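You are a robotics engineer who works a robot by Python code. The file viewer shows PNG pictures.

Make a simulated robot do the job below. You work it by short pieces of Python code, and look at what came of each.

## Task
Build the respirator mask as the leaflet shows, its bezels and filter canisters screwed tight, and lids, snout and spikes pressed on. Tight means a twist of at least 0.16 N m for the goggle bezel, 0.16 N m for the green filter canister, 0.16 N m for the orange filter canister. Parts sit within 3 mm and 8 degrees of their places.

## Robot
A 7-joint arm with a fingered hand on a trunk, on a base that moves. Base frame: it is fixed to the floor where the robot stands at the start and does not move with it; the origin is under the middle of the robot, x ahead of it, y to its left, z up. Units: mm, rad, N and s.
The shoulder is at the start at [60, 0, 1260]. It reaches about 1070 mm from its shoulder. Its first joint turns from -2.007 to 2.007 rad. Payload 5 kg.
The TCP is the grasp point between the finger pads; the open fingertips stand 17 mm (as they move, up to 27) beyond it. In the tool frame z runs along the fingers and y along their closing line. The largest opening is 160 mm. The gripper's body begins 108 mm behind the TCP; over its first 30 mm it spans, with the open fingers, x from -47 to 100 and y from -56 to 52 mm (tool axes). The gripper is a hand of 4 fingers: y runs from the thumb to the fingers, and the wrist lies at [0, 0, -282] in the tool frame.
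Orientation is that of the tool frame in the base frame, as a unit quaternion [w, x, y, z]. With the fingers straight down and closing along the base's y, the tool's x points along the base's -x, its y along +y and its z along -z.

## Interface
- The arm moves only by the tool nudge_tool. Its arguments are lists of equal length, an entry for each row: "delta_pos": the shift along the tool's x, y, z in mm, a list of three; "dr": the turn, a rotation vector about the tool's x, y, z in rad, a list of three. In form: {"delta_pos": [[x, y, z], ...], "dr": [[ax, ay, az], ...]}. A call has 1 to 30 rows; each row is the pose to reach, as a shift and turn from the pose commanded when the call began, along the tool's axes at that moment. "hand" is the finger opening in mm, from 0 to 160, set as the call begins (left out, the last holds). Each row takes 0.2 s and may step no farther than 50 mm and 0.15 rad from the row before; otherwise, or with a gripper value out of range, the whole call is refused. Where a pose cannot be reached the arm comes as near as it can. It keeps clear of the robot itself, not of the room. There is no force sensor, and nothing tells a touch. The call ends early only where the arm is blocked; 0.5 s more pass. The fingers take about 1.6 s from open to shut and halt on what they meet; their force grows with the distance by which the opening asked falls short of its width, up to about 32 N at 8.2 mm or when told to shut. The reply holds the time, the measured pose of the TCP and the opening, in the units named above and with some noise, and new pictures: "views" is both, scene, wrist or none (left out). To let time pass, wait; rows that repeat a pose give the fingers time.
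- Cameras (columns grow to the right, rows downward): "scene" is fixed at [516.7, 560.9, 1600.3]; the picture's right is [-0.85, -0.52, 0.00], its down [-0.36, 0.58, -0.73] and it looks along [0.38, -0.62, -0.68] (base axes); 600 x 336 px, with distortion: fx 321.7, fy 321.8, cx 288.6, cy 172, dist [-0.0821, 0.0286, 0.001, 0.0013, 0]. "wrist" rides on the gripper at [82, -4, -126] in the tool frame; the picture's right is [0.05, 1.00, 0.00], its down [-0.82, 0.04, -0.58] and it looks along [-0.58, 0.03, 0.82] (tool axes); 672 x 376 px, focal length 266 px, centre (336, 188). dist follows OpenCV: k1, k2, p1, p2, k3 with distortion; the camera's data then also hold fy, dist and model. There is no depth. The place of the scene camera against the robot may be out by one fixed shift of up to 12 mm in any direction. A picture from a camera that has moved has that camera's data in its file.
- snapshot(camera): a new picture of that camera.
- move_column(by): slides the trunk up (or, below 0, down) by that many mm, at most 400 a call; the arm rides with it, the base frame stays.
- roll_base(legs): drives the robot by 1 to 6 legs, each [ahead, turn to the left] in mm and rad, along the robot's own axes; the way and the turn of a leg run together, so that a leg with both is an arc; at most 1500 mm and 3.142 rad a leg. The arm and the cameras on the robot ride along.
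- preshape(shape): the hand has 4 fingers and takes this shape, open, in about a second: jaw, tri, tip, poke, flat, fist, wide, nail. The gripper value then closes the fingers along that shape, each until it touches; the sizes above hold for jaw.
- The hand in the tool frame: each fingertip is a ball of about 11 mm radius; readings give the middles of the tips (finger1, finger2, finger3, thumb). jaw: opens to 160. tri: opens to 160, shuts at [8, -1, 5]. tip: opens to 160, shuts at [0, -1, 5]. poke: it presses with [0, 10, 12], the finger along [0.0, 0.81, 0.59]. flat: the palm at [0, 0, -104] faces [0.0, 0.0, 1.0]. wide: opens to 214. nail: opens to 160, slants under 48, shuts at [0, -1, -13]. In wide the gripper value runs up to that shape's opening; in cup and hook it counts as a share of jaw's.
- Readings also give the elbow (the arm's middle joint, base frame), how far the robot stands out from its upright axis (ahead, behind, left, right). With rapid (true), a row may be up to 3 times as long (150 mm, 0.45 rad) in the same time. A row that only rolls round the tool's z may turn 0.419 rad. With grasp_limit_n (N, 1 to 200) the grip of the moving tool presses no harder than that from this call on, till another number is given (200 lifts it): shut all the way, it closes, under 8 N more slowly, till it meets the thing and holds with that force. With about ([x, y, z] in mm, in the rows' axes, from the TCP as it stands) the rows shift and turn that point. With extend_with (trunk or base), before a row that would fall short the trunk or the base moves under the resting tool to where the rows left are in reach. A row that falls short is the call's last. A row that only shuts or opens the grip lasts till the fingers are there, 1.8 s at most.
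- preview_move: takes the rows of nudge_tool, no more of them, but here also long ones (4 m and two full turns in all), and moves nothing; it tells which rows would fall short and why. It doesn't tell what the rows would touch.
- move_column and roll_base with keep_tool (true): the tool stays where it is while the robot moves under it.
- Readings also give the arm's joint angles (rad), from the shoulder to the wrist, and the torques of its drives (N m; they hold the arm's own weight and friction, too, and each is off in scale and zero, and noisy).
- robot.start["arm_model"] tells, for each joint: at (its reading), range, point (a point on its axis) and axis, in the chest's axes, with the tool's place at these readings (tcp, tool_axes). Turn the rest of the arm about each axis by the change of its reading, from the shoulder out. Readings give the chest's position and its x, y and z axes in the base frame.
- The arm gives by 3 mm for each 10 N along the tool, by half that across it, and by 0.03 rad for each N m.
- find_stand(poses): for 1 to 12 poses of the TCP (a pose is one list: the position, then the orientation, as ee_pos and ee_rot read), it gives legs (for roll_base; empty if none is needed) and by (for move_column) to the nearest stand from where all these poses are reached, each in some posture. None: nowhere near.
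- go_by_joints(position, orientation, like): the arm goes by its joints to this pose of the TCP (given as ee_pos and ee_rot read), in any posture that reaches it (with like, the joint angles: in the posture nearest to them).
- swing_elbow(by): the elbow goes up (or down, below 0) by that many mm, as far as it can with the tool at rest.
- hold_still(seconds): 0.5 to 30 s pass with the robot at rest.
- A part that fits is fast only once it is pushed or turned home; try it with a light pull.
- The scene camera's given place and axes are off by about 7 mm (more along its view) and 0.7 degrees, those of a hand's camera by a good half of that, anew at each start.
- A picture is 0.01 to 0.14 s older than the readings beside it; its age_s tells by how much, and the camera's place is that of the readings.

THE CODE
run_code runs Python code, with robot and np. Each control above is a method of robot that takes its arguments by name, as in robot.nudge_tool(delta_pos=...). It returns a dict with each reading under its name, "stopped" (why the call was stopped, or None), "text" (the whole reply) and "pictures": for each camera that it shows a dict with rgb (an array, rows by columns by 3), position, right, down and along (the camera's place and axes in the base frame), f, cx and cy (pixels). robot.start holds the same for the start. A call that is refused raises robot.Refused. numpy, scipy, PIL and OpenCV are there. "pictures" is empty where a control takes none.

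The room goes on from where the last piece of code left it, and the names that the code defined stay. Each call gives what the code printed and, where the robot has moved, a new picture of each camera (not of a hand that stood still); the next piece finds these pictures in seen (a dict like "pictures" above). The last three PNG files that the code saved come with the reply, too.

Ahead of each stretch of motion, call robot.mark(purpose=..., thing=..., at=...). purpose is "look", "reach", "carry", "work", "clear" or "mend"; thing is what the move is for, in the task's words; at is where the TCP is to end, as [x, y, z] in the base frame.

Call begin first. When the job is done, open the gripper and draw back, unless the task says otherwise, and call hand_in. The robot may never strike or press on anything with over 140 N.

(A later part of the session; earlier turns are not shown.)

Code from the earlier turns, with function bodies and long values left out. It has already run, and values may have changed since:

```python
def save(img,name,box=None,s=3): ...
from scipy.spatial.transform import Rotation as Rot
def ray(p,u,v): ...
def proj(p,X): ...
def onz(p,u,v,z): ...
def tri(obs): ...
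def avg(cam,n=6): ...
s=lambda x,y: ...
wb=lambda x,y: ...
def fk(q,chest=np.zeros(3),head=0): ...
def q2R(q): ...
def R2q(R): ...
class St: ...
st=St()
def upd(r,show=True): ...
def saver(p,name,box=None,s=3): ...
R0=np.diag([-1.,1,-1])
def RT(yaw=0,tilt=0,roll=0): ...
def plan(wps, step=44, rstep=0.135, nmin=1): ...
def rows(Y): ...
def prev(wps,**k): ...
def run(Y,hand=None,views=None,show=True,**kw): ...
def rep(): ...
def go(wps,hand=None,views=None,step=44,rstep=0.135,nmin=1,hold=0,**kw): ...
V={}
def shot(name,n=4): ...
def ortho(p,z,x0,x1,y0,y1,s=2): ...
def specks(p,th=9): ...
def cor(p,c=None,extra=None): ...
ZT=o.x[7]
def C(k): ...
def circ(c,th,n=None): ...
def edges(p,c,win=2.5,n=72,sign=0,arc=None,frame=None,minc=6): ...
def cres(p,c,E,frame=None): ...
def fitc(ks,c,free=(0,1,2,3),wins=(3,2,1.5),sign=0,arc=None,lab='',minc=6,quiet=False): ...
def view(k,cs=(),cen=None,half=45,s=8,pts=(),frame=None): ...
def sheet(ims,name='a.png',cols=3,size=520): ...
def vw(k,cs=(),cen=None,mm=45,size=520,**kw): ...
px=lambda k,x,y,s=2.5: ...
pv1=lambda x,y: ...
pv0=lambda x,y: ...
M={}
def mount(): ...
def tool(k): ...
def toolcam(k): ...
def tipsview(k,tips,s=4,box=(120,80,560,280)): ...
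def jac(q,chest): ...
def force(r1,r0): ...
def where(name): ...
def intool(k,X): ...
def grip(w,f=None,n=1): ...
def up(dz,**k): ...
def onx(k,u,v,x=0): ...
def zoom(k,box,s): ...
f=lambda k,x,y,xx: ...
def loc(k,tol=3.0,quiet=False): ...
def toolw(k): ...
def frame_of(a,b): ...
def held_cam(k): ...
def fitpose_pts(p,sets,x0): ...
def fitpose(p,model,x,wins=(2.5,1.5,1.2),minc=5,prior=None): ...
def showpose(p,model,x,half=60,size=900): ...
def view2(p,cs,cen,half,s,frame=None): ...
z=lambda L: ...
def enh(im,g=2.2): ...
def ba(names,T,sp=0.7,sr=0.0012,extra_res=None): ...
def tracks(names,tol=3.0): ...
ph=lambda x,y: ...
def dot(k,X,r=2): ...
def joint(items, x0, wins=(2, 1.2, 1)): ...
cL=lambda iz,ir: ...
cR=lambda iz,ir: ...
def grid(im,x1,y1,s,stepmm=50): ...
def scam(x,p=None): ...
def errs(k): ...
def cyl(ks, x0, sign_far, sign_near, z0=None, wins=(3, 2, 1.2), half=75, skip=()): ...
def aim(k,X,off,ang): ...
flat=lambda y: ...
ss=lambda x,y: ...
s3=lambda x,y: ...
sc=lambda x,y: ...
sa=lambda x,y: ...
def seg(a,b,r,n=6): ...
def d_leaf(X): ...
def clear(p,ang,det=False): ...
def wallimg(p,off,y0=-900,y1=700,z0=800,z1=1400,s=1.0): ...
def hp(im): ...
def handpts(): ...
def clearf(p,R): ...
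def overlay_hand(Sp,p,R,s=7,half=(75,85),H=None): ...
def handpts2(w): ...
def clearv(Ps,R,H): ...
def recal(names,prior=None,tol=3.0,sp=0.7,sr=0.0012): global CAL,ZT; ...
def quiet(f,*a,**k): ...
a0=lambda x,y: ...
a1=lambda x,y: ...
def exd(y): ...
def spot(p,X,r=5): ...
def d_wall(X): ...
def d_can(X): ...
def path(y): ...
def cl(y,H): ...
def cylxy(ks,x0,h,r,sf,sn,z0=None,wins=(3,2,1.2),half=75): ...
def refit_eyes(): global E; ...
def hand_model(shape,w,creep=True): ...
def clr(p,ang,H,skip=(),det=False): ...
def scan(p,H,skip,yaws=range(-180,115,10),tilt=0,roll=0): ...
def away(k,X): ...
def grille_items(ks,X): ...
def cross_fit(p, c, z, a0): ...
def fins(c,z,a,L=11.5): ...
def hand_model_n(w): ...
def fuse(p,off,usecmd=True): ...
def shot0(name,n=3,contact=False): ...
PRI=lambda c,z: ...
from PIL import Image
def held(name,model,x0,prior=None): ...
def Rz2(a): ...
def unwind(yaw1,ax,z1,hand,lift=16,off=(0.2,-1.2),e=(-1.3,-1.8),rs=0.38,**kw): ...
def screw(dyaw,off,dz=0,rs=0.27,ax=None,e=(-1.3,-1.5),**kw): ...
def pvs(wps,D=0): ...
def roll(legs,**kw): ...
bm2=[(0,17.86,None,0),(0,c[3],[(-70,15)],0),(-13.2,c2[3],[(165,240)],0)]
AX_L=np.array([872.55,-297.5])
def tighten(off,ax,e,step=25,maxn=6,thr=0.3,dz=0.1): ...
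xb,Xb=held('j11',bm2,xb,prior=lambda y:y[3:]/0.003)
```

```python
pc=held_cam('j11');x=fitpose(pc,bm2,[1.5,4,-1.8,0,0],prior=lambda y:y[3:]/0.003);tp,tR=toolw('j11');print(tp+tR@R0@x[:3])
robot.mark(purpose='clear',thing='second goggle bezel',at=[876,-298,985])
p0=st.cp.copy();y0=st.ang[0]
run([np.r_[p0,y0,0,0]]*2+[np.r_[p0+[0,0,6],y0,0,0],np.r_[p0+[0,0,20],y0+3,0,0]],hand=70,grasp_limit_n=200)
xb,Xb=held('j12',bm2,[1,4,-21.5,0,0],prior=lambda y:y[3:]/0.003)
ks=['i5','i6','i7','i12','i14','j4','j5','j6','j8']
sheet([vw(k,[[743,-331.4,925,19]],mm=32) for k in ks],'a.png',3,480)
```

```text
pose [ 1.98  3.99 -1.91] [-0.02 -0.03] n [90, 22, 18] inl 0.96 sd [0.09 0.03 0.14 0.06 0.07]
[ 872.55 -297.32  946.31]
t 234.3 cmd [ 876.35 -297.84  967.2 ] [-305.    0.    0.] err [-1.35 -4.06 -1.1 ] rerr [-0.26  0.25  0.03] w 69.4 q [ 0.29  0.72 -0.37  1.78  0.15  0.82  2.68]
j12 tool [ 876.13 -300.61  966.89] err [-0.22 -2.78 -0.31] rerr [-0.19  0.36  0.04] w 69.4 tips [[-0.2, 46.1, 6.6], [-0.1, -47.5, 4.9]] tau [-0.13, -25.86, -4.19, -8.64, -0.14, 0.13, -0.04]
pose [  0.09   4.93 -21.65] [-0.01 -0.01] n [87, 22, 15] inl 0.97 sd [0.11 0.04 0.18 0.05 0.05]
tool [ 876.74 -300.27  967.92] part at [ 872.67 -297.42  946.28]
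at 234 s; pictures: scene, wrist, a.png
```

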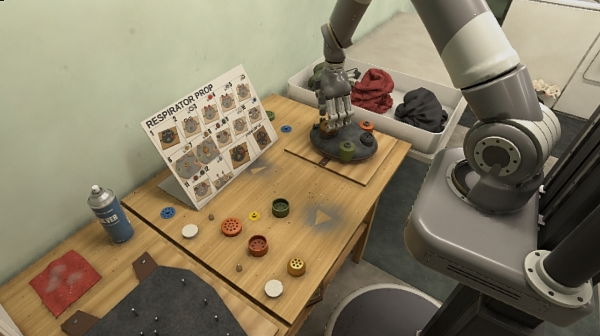

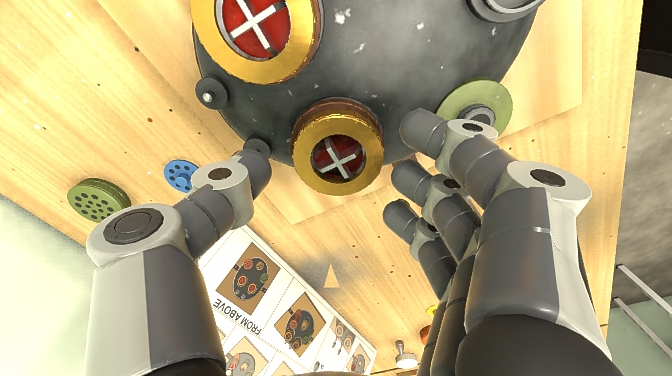

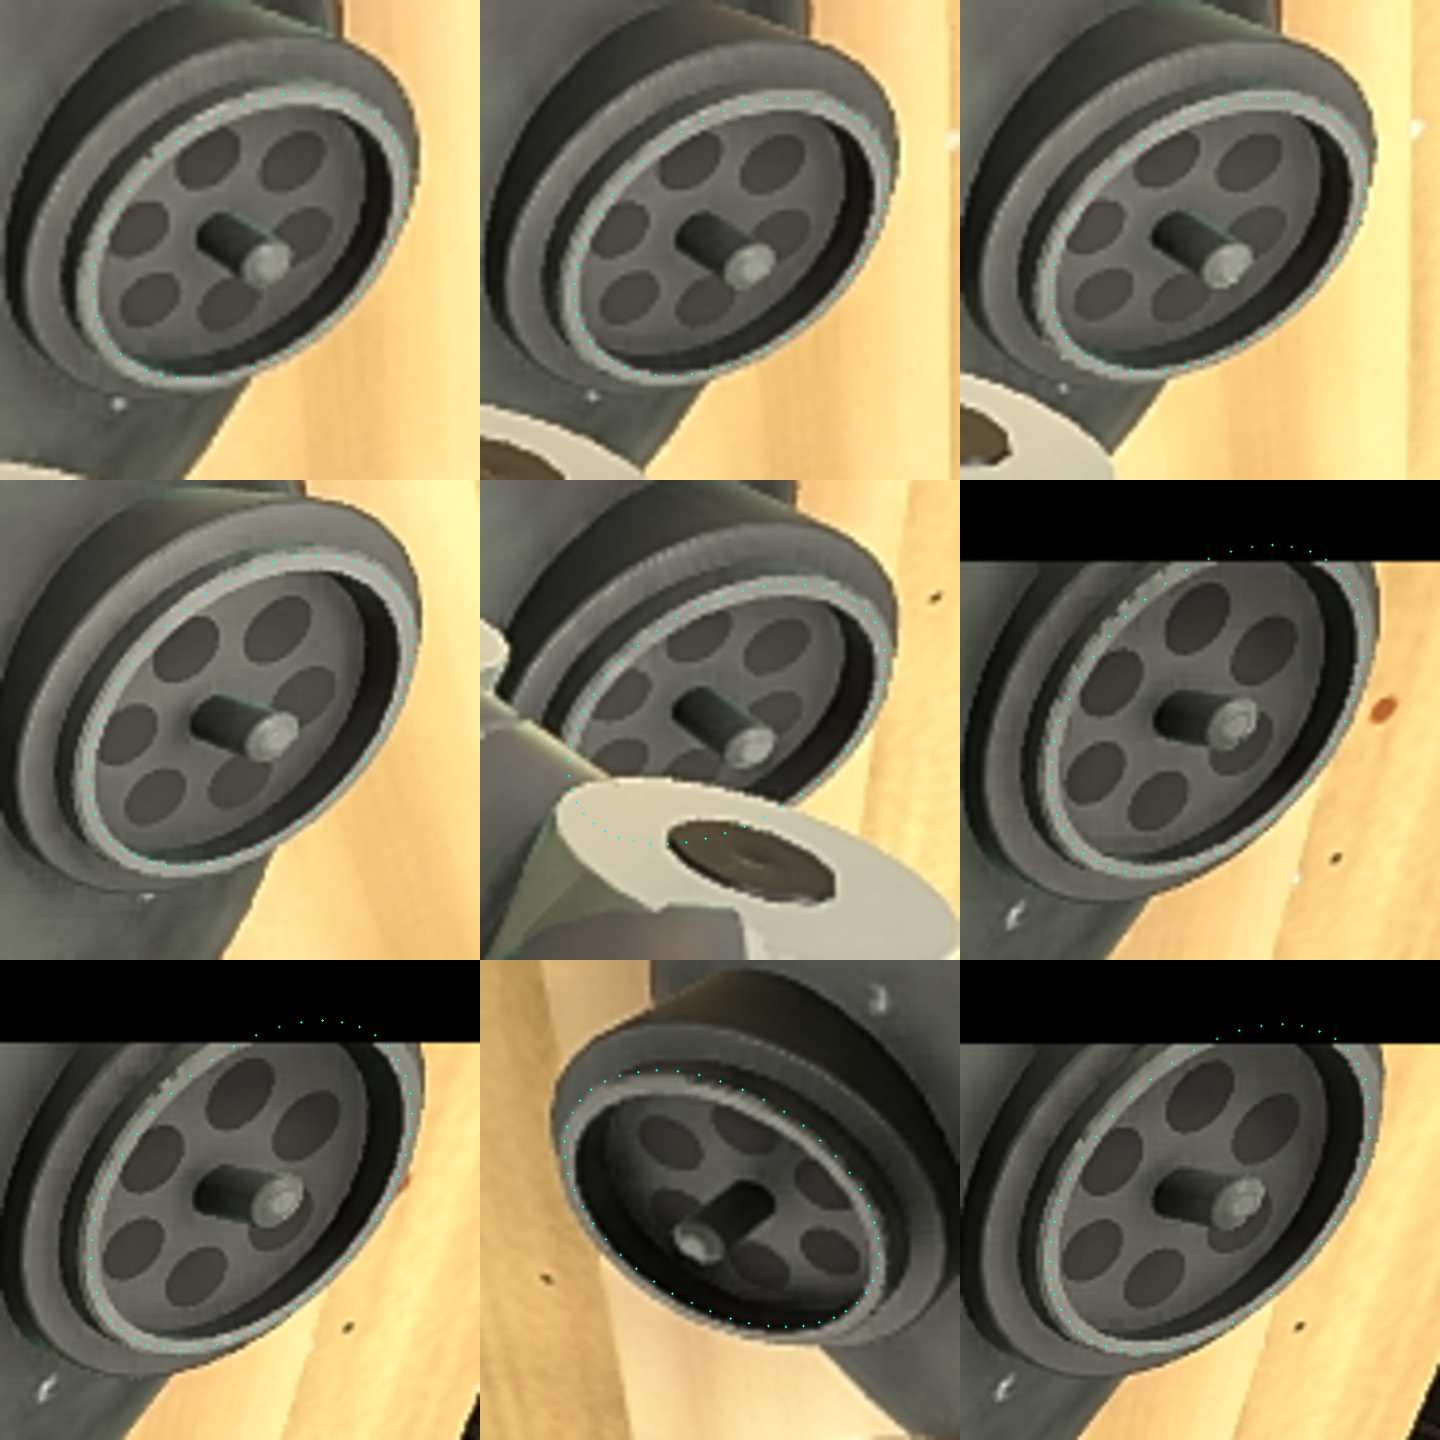

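```python
def inview(k,X,m=14):
    p=C(k);u,v=proj(p,X)[0];return m<u<672-m and m<v<376-m and (np.array(X)-p['position'])@p['along']>0
allk=[k for k in V if k[0] in 'ij' or k in('v1','v2','f4','f6','c7','d9','e11','h3','b3')]
for nm,X in (('nose',[743,-331.4,925]),('green',[785,-258.4,920]),('orange',[775,-408.4,920]),('pinL',[934,-318.4,912]),('pinR',[931,-368.4,912])):
    print(nm,[(k,int(np.degrees(np.arctan2(*(np.array(X[:2])-C(k)['position'][:2])[::-1])))) for k in allk if inview(k,X)])
```

```text
nose [('v1', 4), ('f4', -172), ('f6', -172), ('i5', 121), ('i6', 121), ('i7', 121), ('i8', 121), ('i10', 156), ('i11', 133), ('i12', 118), ('i14', 123), ('i16', -178), ('i17', 141), ('i19', 124), ('i21', -177), ('i22', 149), ('i23', 149), ('j4', 156), ('j5', 156), ('j6', -133), ('j8', 156), ('j10', 156)]
green [('v1', 31), ('f4', 157), ('f6', 157), ('i5', 99), ('i6', 99), ('i7', 99), ('i8', 99), ('i10', 135), ('i11', 113), ('i12', 95), ('i13', 88), ('i14', 102), ('i16', 154), ('i17', 120), ('i18', 89), ('i19', 102), ('i21', 155), ('i22', 128), ('i23', 128), ('j0', -88), ('j4', 118), ('j5', 118), ('j6', -147), ('j7', 102), ('j8', 118), ('j9', 102), ('j10', 118), ('j11', 109), ('j12', 111)]
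orange [('v1', -29), ('f4', -143), ('f6', -143), ('i5', 133), ('i6', 133), ('i7', 132), ('i8', 133), ('i9', -122), ('i10', 176), ('i11', 148), ('i14', 137), ('i15', -105), ('i16', -151), ('i17', 157), ('i19', 137), ('i20', -107), ('i21', -150), ('i22', 167), ('i23', 168), ('j6', -111)]
pinL [('v1', 4), ('v2', -18), ('h3', 5), ('b3', -23), ('c7', 21), ('d9', -9), ('e11', -10), ('i5', 49), ('i6', 49), ('i7', 49), ('i8', 49), ('i9', -11), ('i10', 96), ('i11', 68), ('i12', 42), ('i13', 23), ('i14', 52), ('i15', 10), ('i17', 76), ('i18', 27), ('i19', 53), ('i20', 6), ('i22', 87), ('i23', 87), ('j4', 36), ('j5', 35), ('j6', -50), ('j7', 13), ('j8', 35), ('j9', 13), ('j10', 34), ('j11', 24), ('j12', 25)]
pinR [('v1', -5), ('v2', -31), ('h3', -12), ('b3', -37), ('c7', 3), ('d9', -26), ('e11', -28), ('f4', -67), ('f6', -69), ('i5', 37), ('i6', 36), ('i7', 36), ('i8', 36), ('i9', -38), ('i10', 106), ('i11', 60), ('i12', 28), ('i13', 6), ('i14', 40), ('i15', -9), ('i16', -86), ('i17', 72), ('i18', 11), ('i19', 41), ('i20', -14), ('i21', -83), ('i22', 88), ('i23', 88), ('j4', 7), ('j5', 7), ('j6', -62), ('j7', -9), ('j8', 6), ('j9', -9), ('j10', 6), ('j11', 0), ('j12', 0)]
at 234 s; pictures: none, as the robot has not moved
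```

```python
ksN=['v1','f4','f6','i5','i6','i7','i12','j4','j6','i10','i23','i22']
it=[]
for k in ['v1','i5','i6','i7','i12','j4','j6','i10','i23','f4','f6']:
    a=away(k,[743,-331.4])
    if k not in('f4','f6'):
        it.append((k,lambda x:np.array([x[0],x[1],x[2],x[3]]),[(a-65,a+65)],1))
        it.append((k,lambda x:np.array([x[0],x[1],x[2],x[4]]),[(a+180-65,a+180+65)],-1))
N=joint(it,[743,-331.4,925,18,20],wins=(2,1.5,1))
sheet([vw(k,[[*N[:3],N[3]],[*N[:3],N[4]],[*N[:2],933,2.7],[*N[:2],N[2]-6,N[3]],[*N[:2],N[2]-6,25]],mm=32) for k in ksN],'a.png',4,400)
ksG=['v1','f4','i12','i13','i18','i16','j6','j11','i23','i17','j0','i22']
sheet([vw(k,[[785,-258.4,920,10],[785,-258.4,912,25]],mm=34) for k in ksG],'b.png',4,400)
ksO=['v1','f4','i5','i7','i9','i15','i20','i14','i16','i11','i19','i12']
sheet([vw(k,[[775,-408.4,920,10],[775,-408.4,912,25]],mm=34) for k in ksO],'c.png',4,400)
```

```text
[ 744.2  -332.37  926.22   18.23   20.21] inl 0.9 [26, 26, 26, 26, 26, 26, 26, 26, 26, 25, 26, 13, 26, 7, 26, 26, 26, 26]
at 234 s; pictures: a.png, b.png, c.png
```

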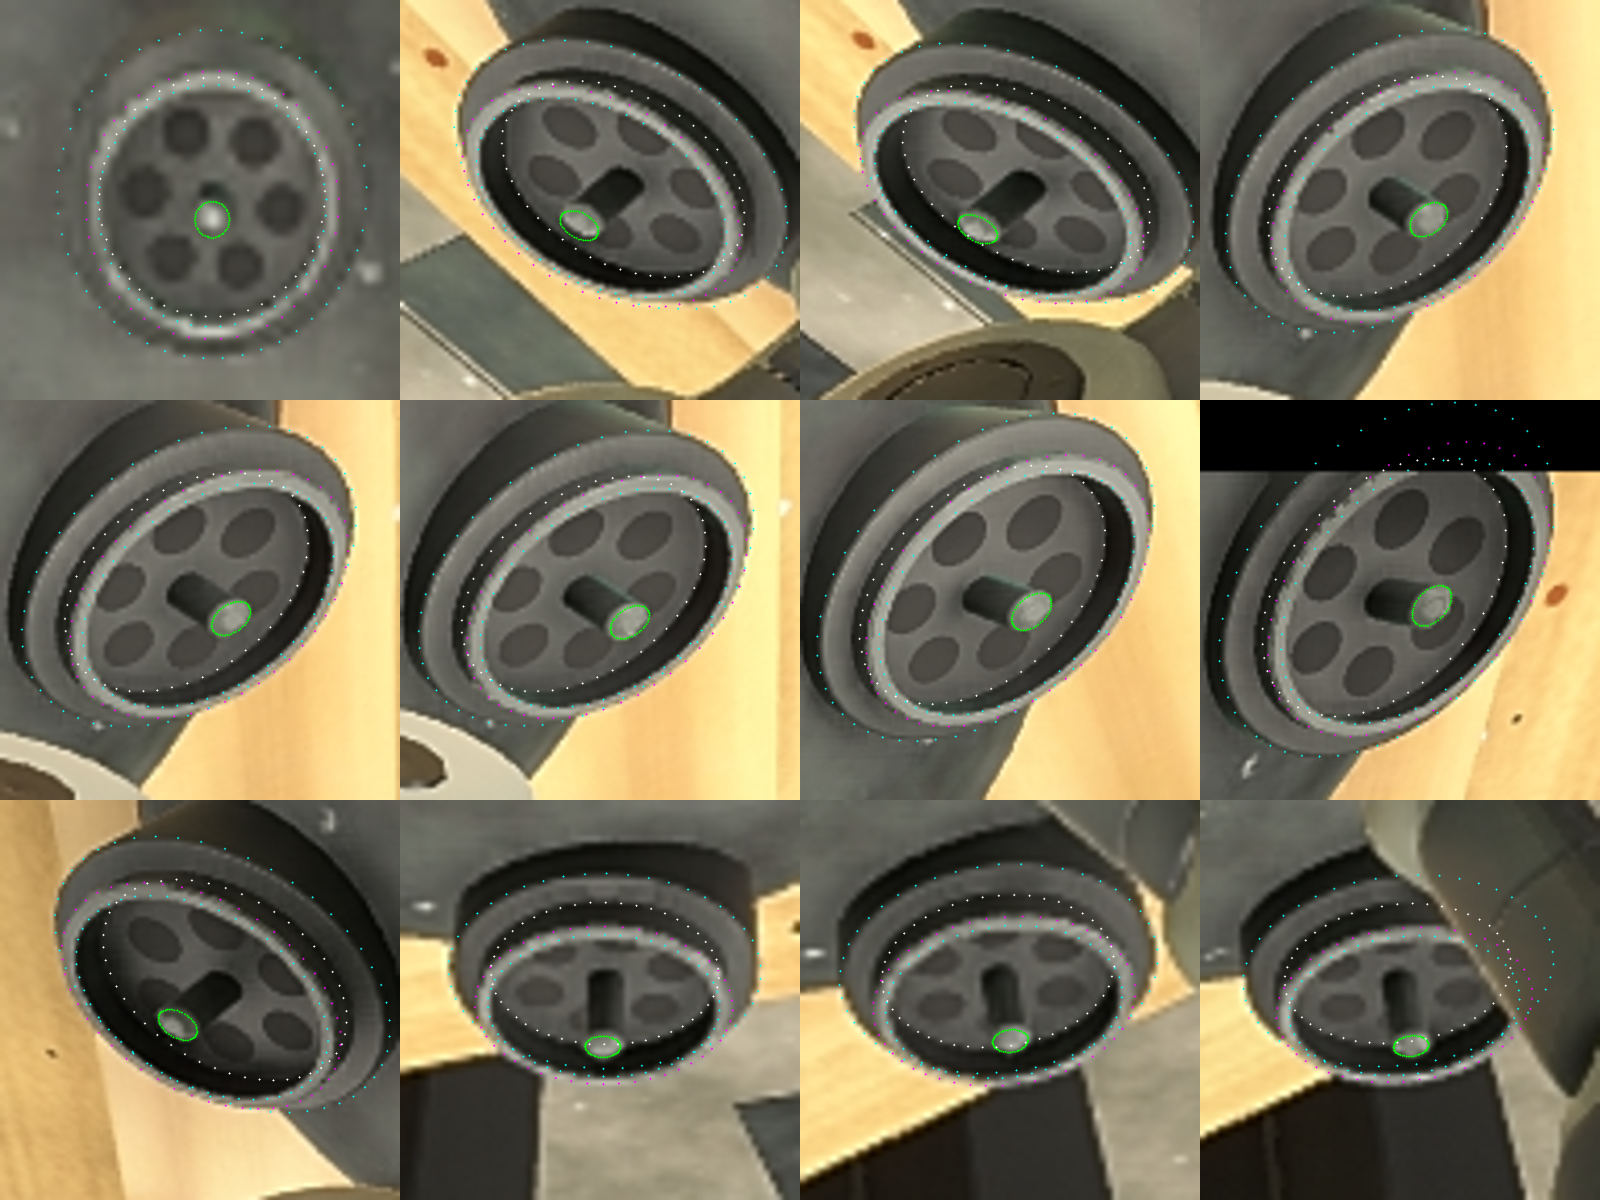

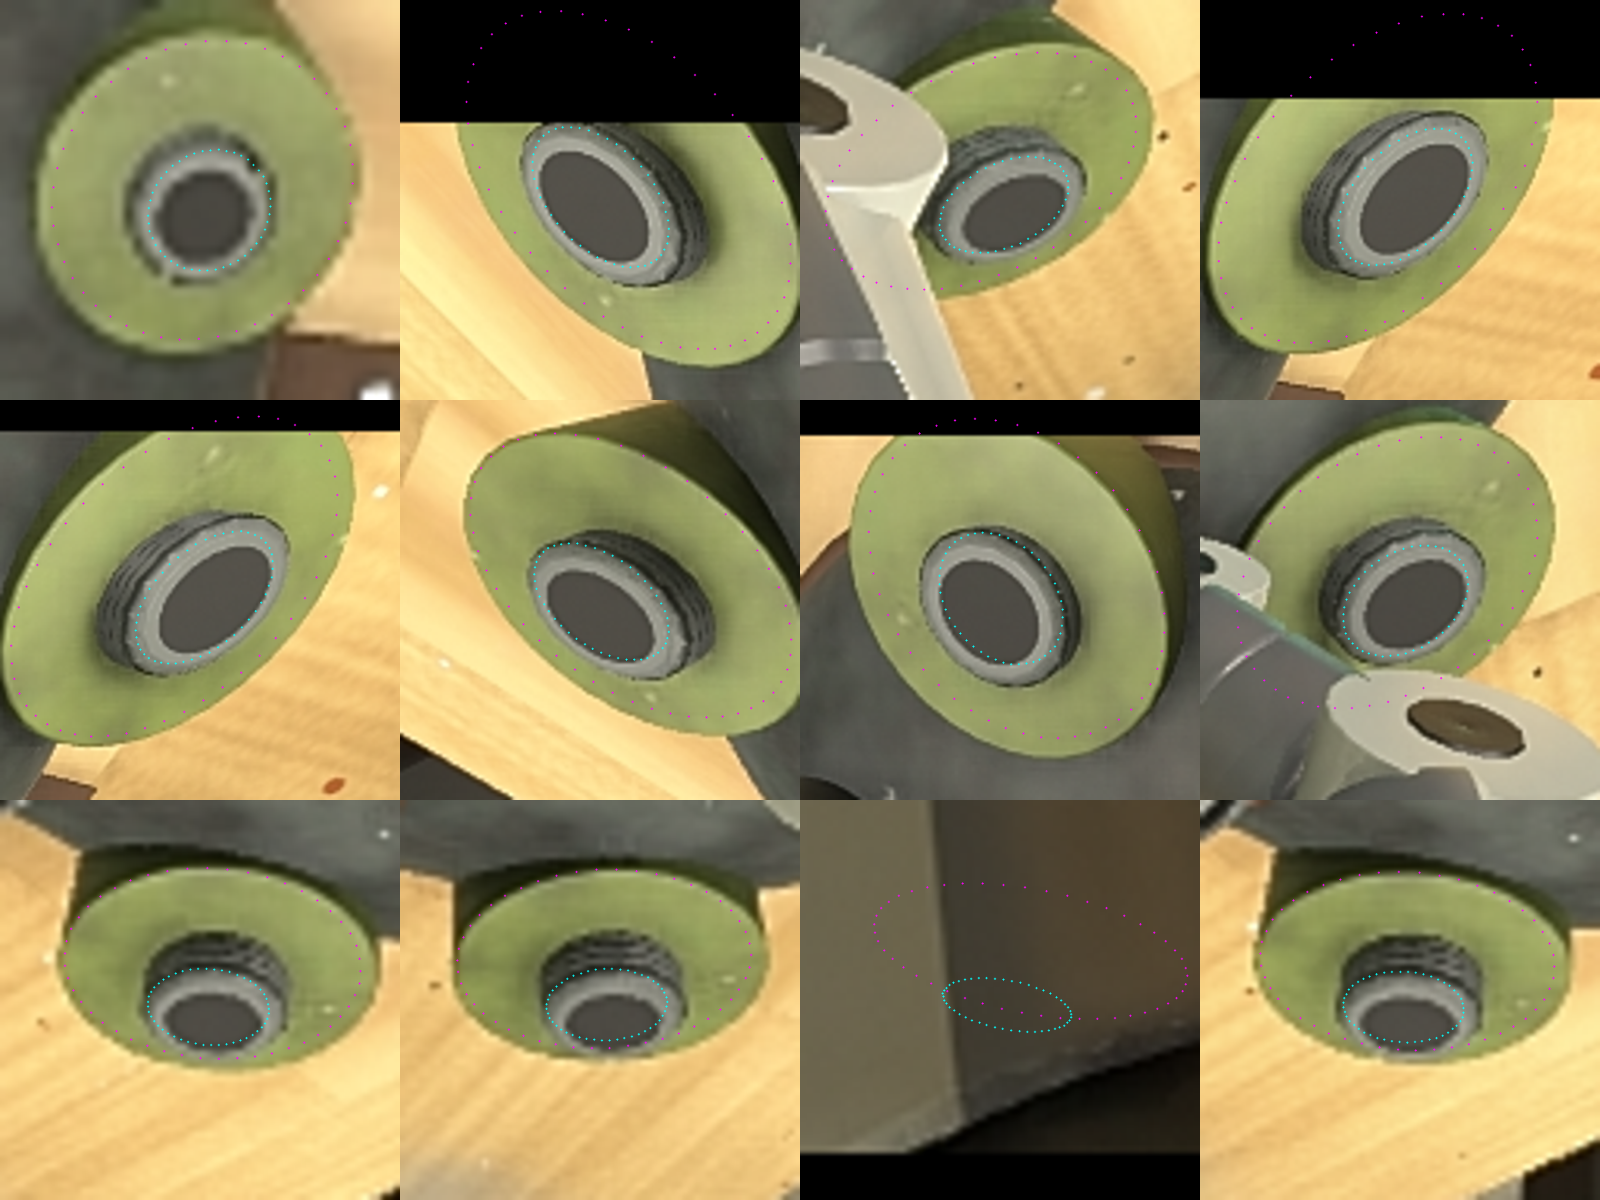

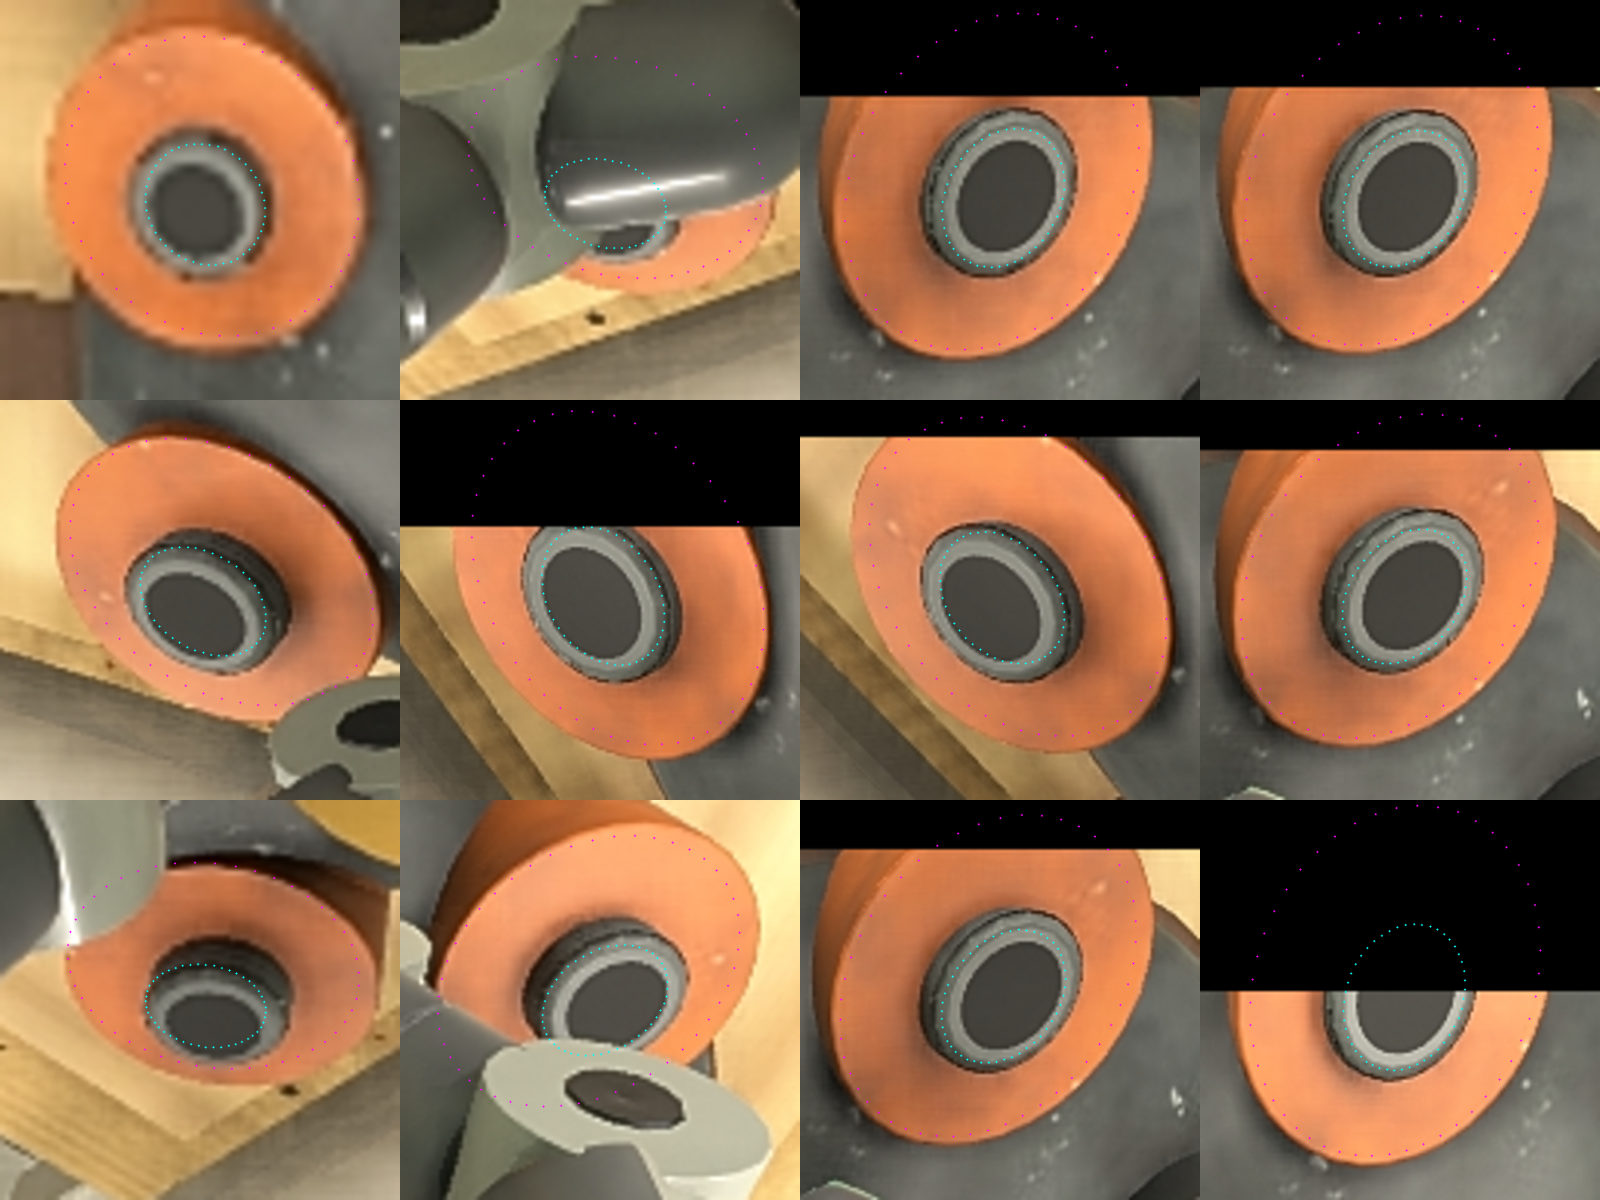

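```python
M['nose']=N.copy()
G=fitc(['v1','f4','i12','i13','i18','i16','j6','j11','i23','i17','i22'],[785.5,-258.8,922,8],wins=(2.5,1.5,1.2),sign=1,lab='green disc')
Gb=fitc(['v1','f4','i13','i18','i16','j6','i23','i17','i22'],[*G[:2],913.5,26.2],wins=(2,1.5,1.2),lab='green base')
O=fitc(['v1','i5','i7','i9','i15','i20','i14','i16','i19'],[775.5,-409,922,8],wins=(2.5,1.5,1.2),sign=1,lab='orange disc')
Ob=fitc(['v1','i5','i7','i9','i15','i20','i14','i16','i19'],[*O[:2],913.5,26.2],wins=(2,1.5,1.2),lab='orange base')
M['green']=G;M['orange']=O
ksP=['i9','i10','i17','i22','i23','j4','j5','j12','i15','i16','j6','d9']
sheet([vw(k,[[934.5,-319,912,2.5],[934.5,-319,902,10]],mm=22) for k in ksP],'a.png',4,400)
sheet([vw(k,[[931.3,-369,912,2.5],[931.3,-369,902,10]],mm=22) for k in ksP],'b.png',4,400)
sheet([vw(k,[G,Gb,[*G[:3],12]],mm=34) for k in ['v1','i18','j6','i23']]+[vw(k,[O,Ob,[*O[:3],12]],mm=34) for k in ['v1','i9','i14','i16']],'c.png',4,400)
```

```text
green disc [ 784.86 -259.88  923.9     7.9 ] n [72, 58, 72, 72, 72, 32, 72, 72, 72, 70, 72] inl 0.89 med 0.16
green base [ 784.78 -259.78  914.11   26.75] n [71, 45, 47, 57, 36, 55, 71, 70, 69] inl 0.82 med 0.19
orange disc [ 775.23 -409.3   923.62    7.93] n [72, 72, 72, 72, 72, 72, 72, 70, 72] inl 0.91 med 0.19
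orange base [ 775.11 -409.3   913.89   26.66] n [71, 47, 49, 61, 45, 59, 52, 56, 54] inl 0.81 med 0.21
at 234 s; pictures: a.png, b.png, c.png
```

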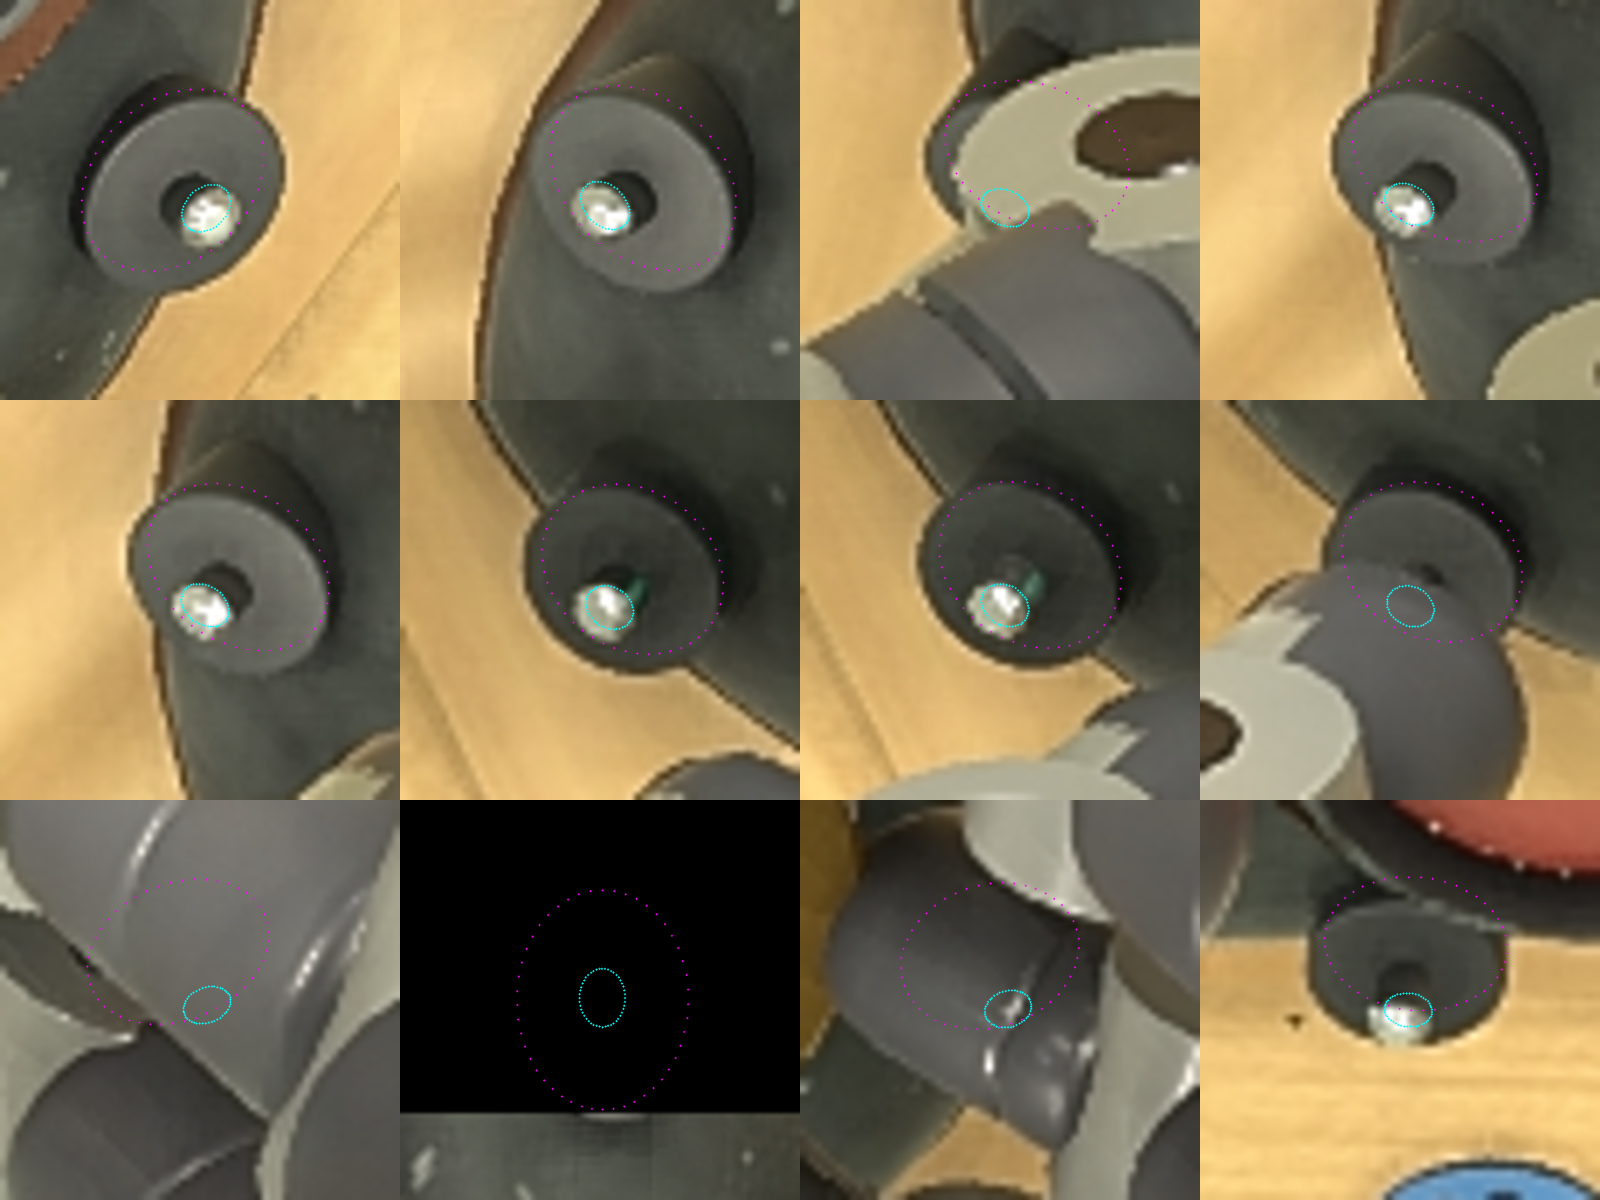

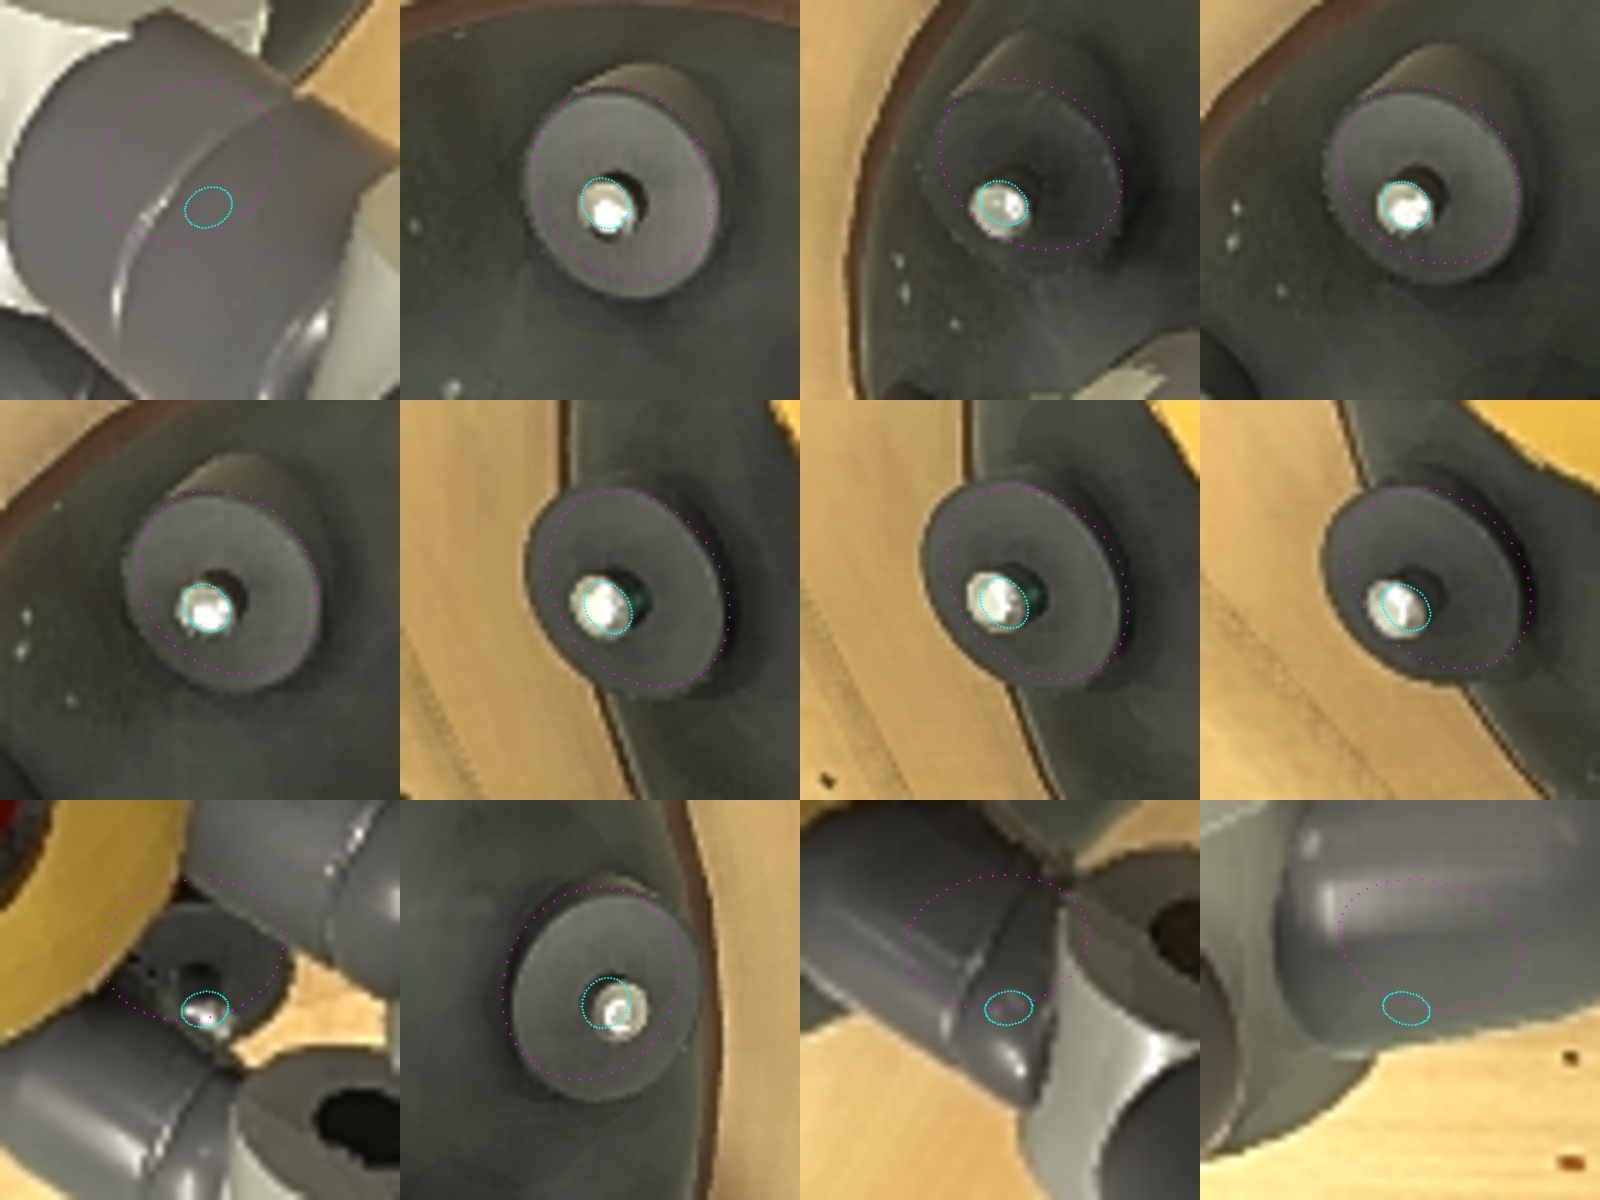

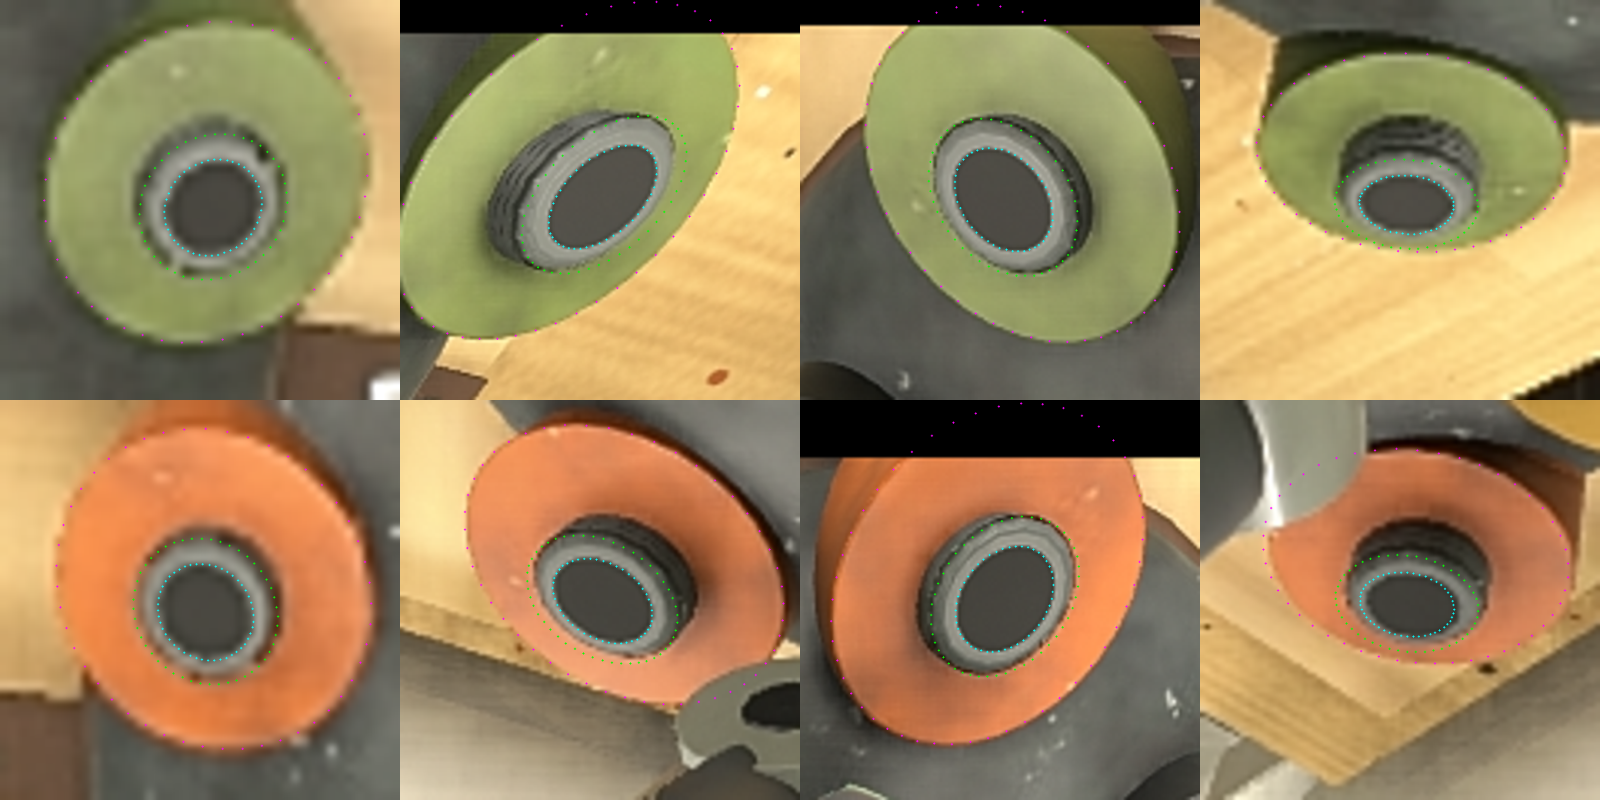

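```python
PL=fitc(['i9','i10','i22','i23','j4','j5'],[935,-318.8,904,10.4],wins=(2,1.5,1.2),sign=0,minc=4,lab='postL')
PR=fitc(['i10','i22','i23','j4','j5','j12','i16'],[931.8,-369,904,10.4],wins=(2,1.5,1.2),sign=0,minc=4,lab='postR')
pl=fitc(['i9','i10','i22','i23','j4','j5','d9'],[*PL[:2],912,3],wins=(1.5,1.2),sign=-1,lab='pinL')
pr=fitc(['i10','i17','i22','i23','j4','j5','j12','i16'],[*PR[:2],912,3],wins=(1.5,1.2),sign=-1,lab='pinR')
M['pinL']=PL;M['pinR']=PR
sheet([vw(k,[PL,pl],mm=22) for k in ['i9','i10','i23','j4']]+[vw(k,[PR,pr],mm=22) for k in ['i10','i23','j4','i16']],'a.png',4,400)
def best(X,n=8,m=20):
    L=[(np.linalg.norm(np.array(X)-C(k)['position']),k) for k in V if 'ex' in V[k] and inview(k,X,m)]
    return [k for d,k in sorted(L)[:n]]
kv=best([915.2,97.1,846],12);print(kv)
sheet([vw(k,[[915.2,97.1,842.6,17],[915.2,97.1,851.6,6.7]],mm=26) for k in kv],'b.png',4,400)
kv=best([723,181.8,860],12);print(kv)
sheet([vw(k,[[723,181.8,ZT,24],[723,181.8,872,15]],cen=[723,181.8,856],mm=38) for k in kv],'c.png',4,400)
```

```text
postL [ 934.22 -319.6   907.15   10.68] n [72, 60, 71, 69, 72, 72] inl 0.87 med 0.15
postR [ 930.89 -369.59  907.39   10.63] n [67, 71, 70, 68, 68, 72, 49] inl 0.72 med 0.2
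pinL [ 934.37 -319.5   914.37    2.9 ] n [63, 72, 72, 72, 58, 69, 71] inl 0.82 med 0.13
pinR [ 930.97 -369.42  914.58    2.93] n [62, 61, 50, 47, 72, 67, 72, 41] inl 0.9 med 0.13
['g1', 'f2', 'f3', 'f1', 'v4', 'j0', 'j3', 'j2', 'e1', 'i2', 'i3', 'a1']
['f2', 'f3', 'f1', 'j11', 'j12', 'j10', 'j8', 'j5', 'j4', 'i10', 'i8', 'i7']
at 234 s; pictures: a.png, b.png, c.png
```

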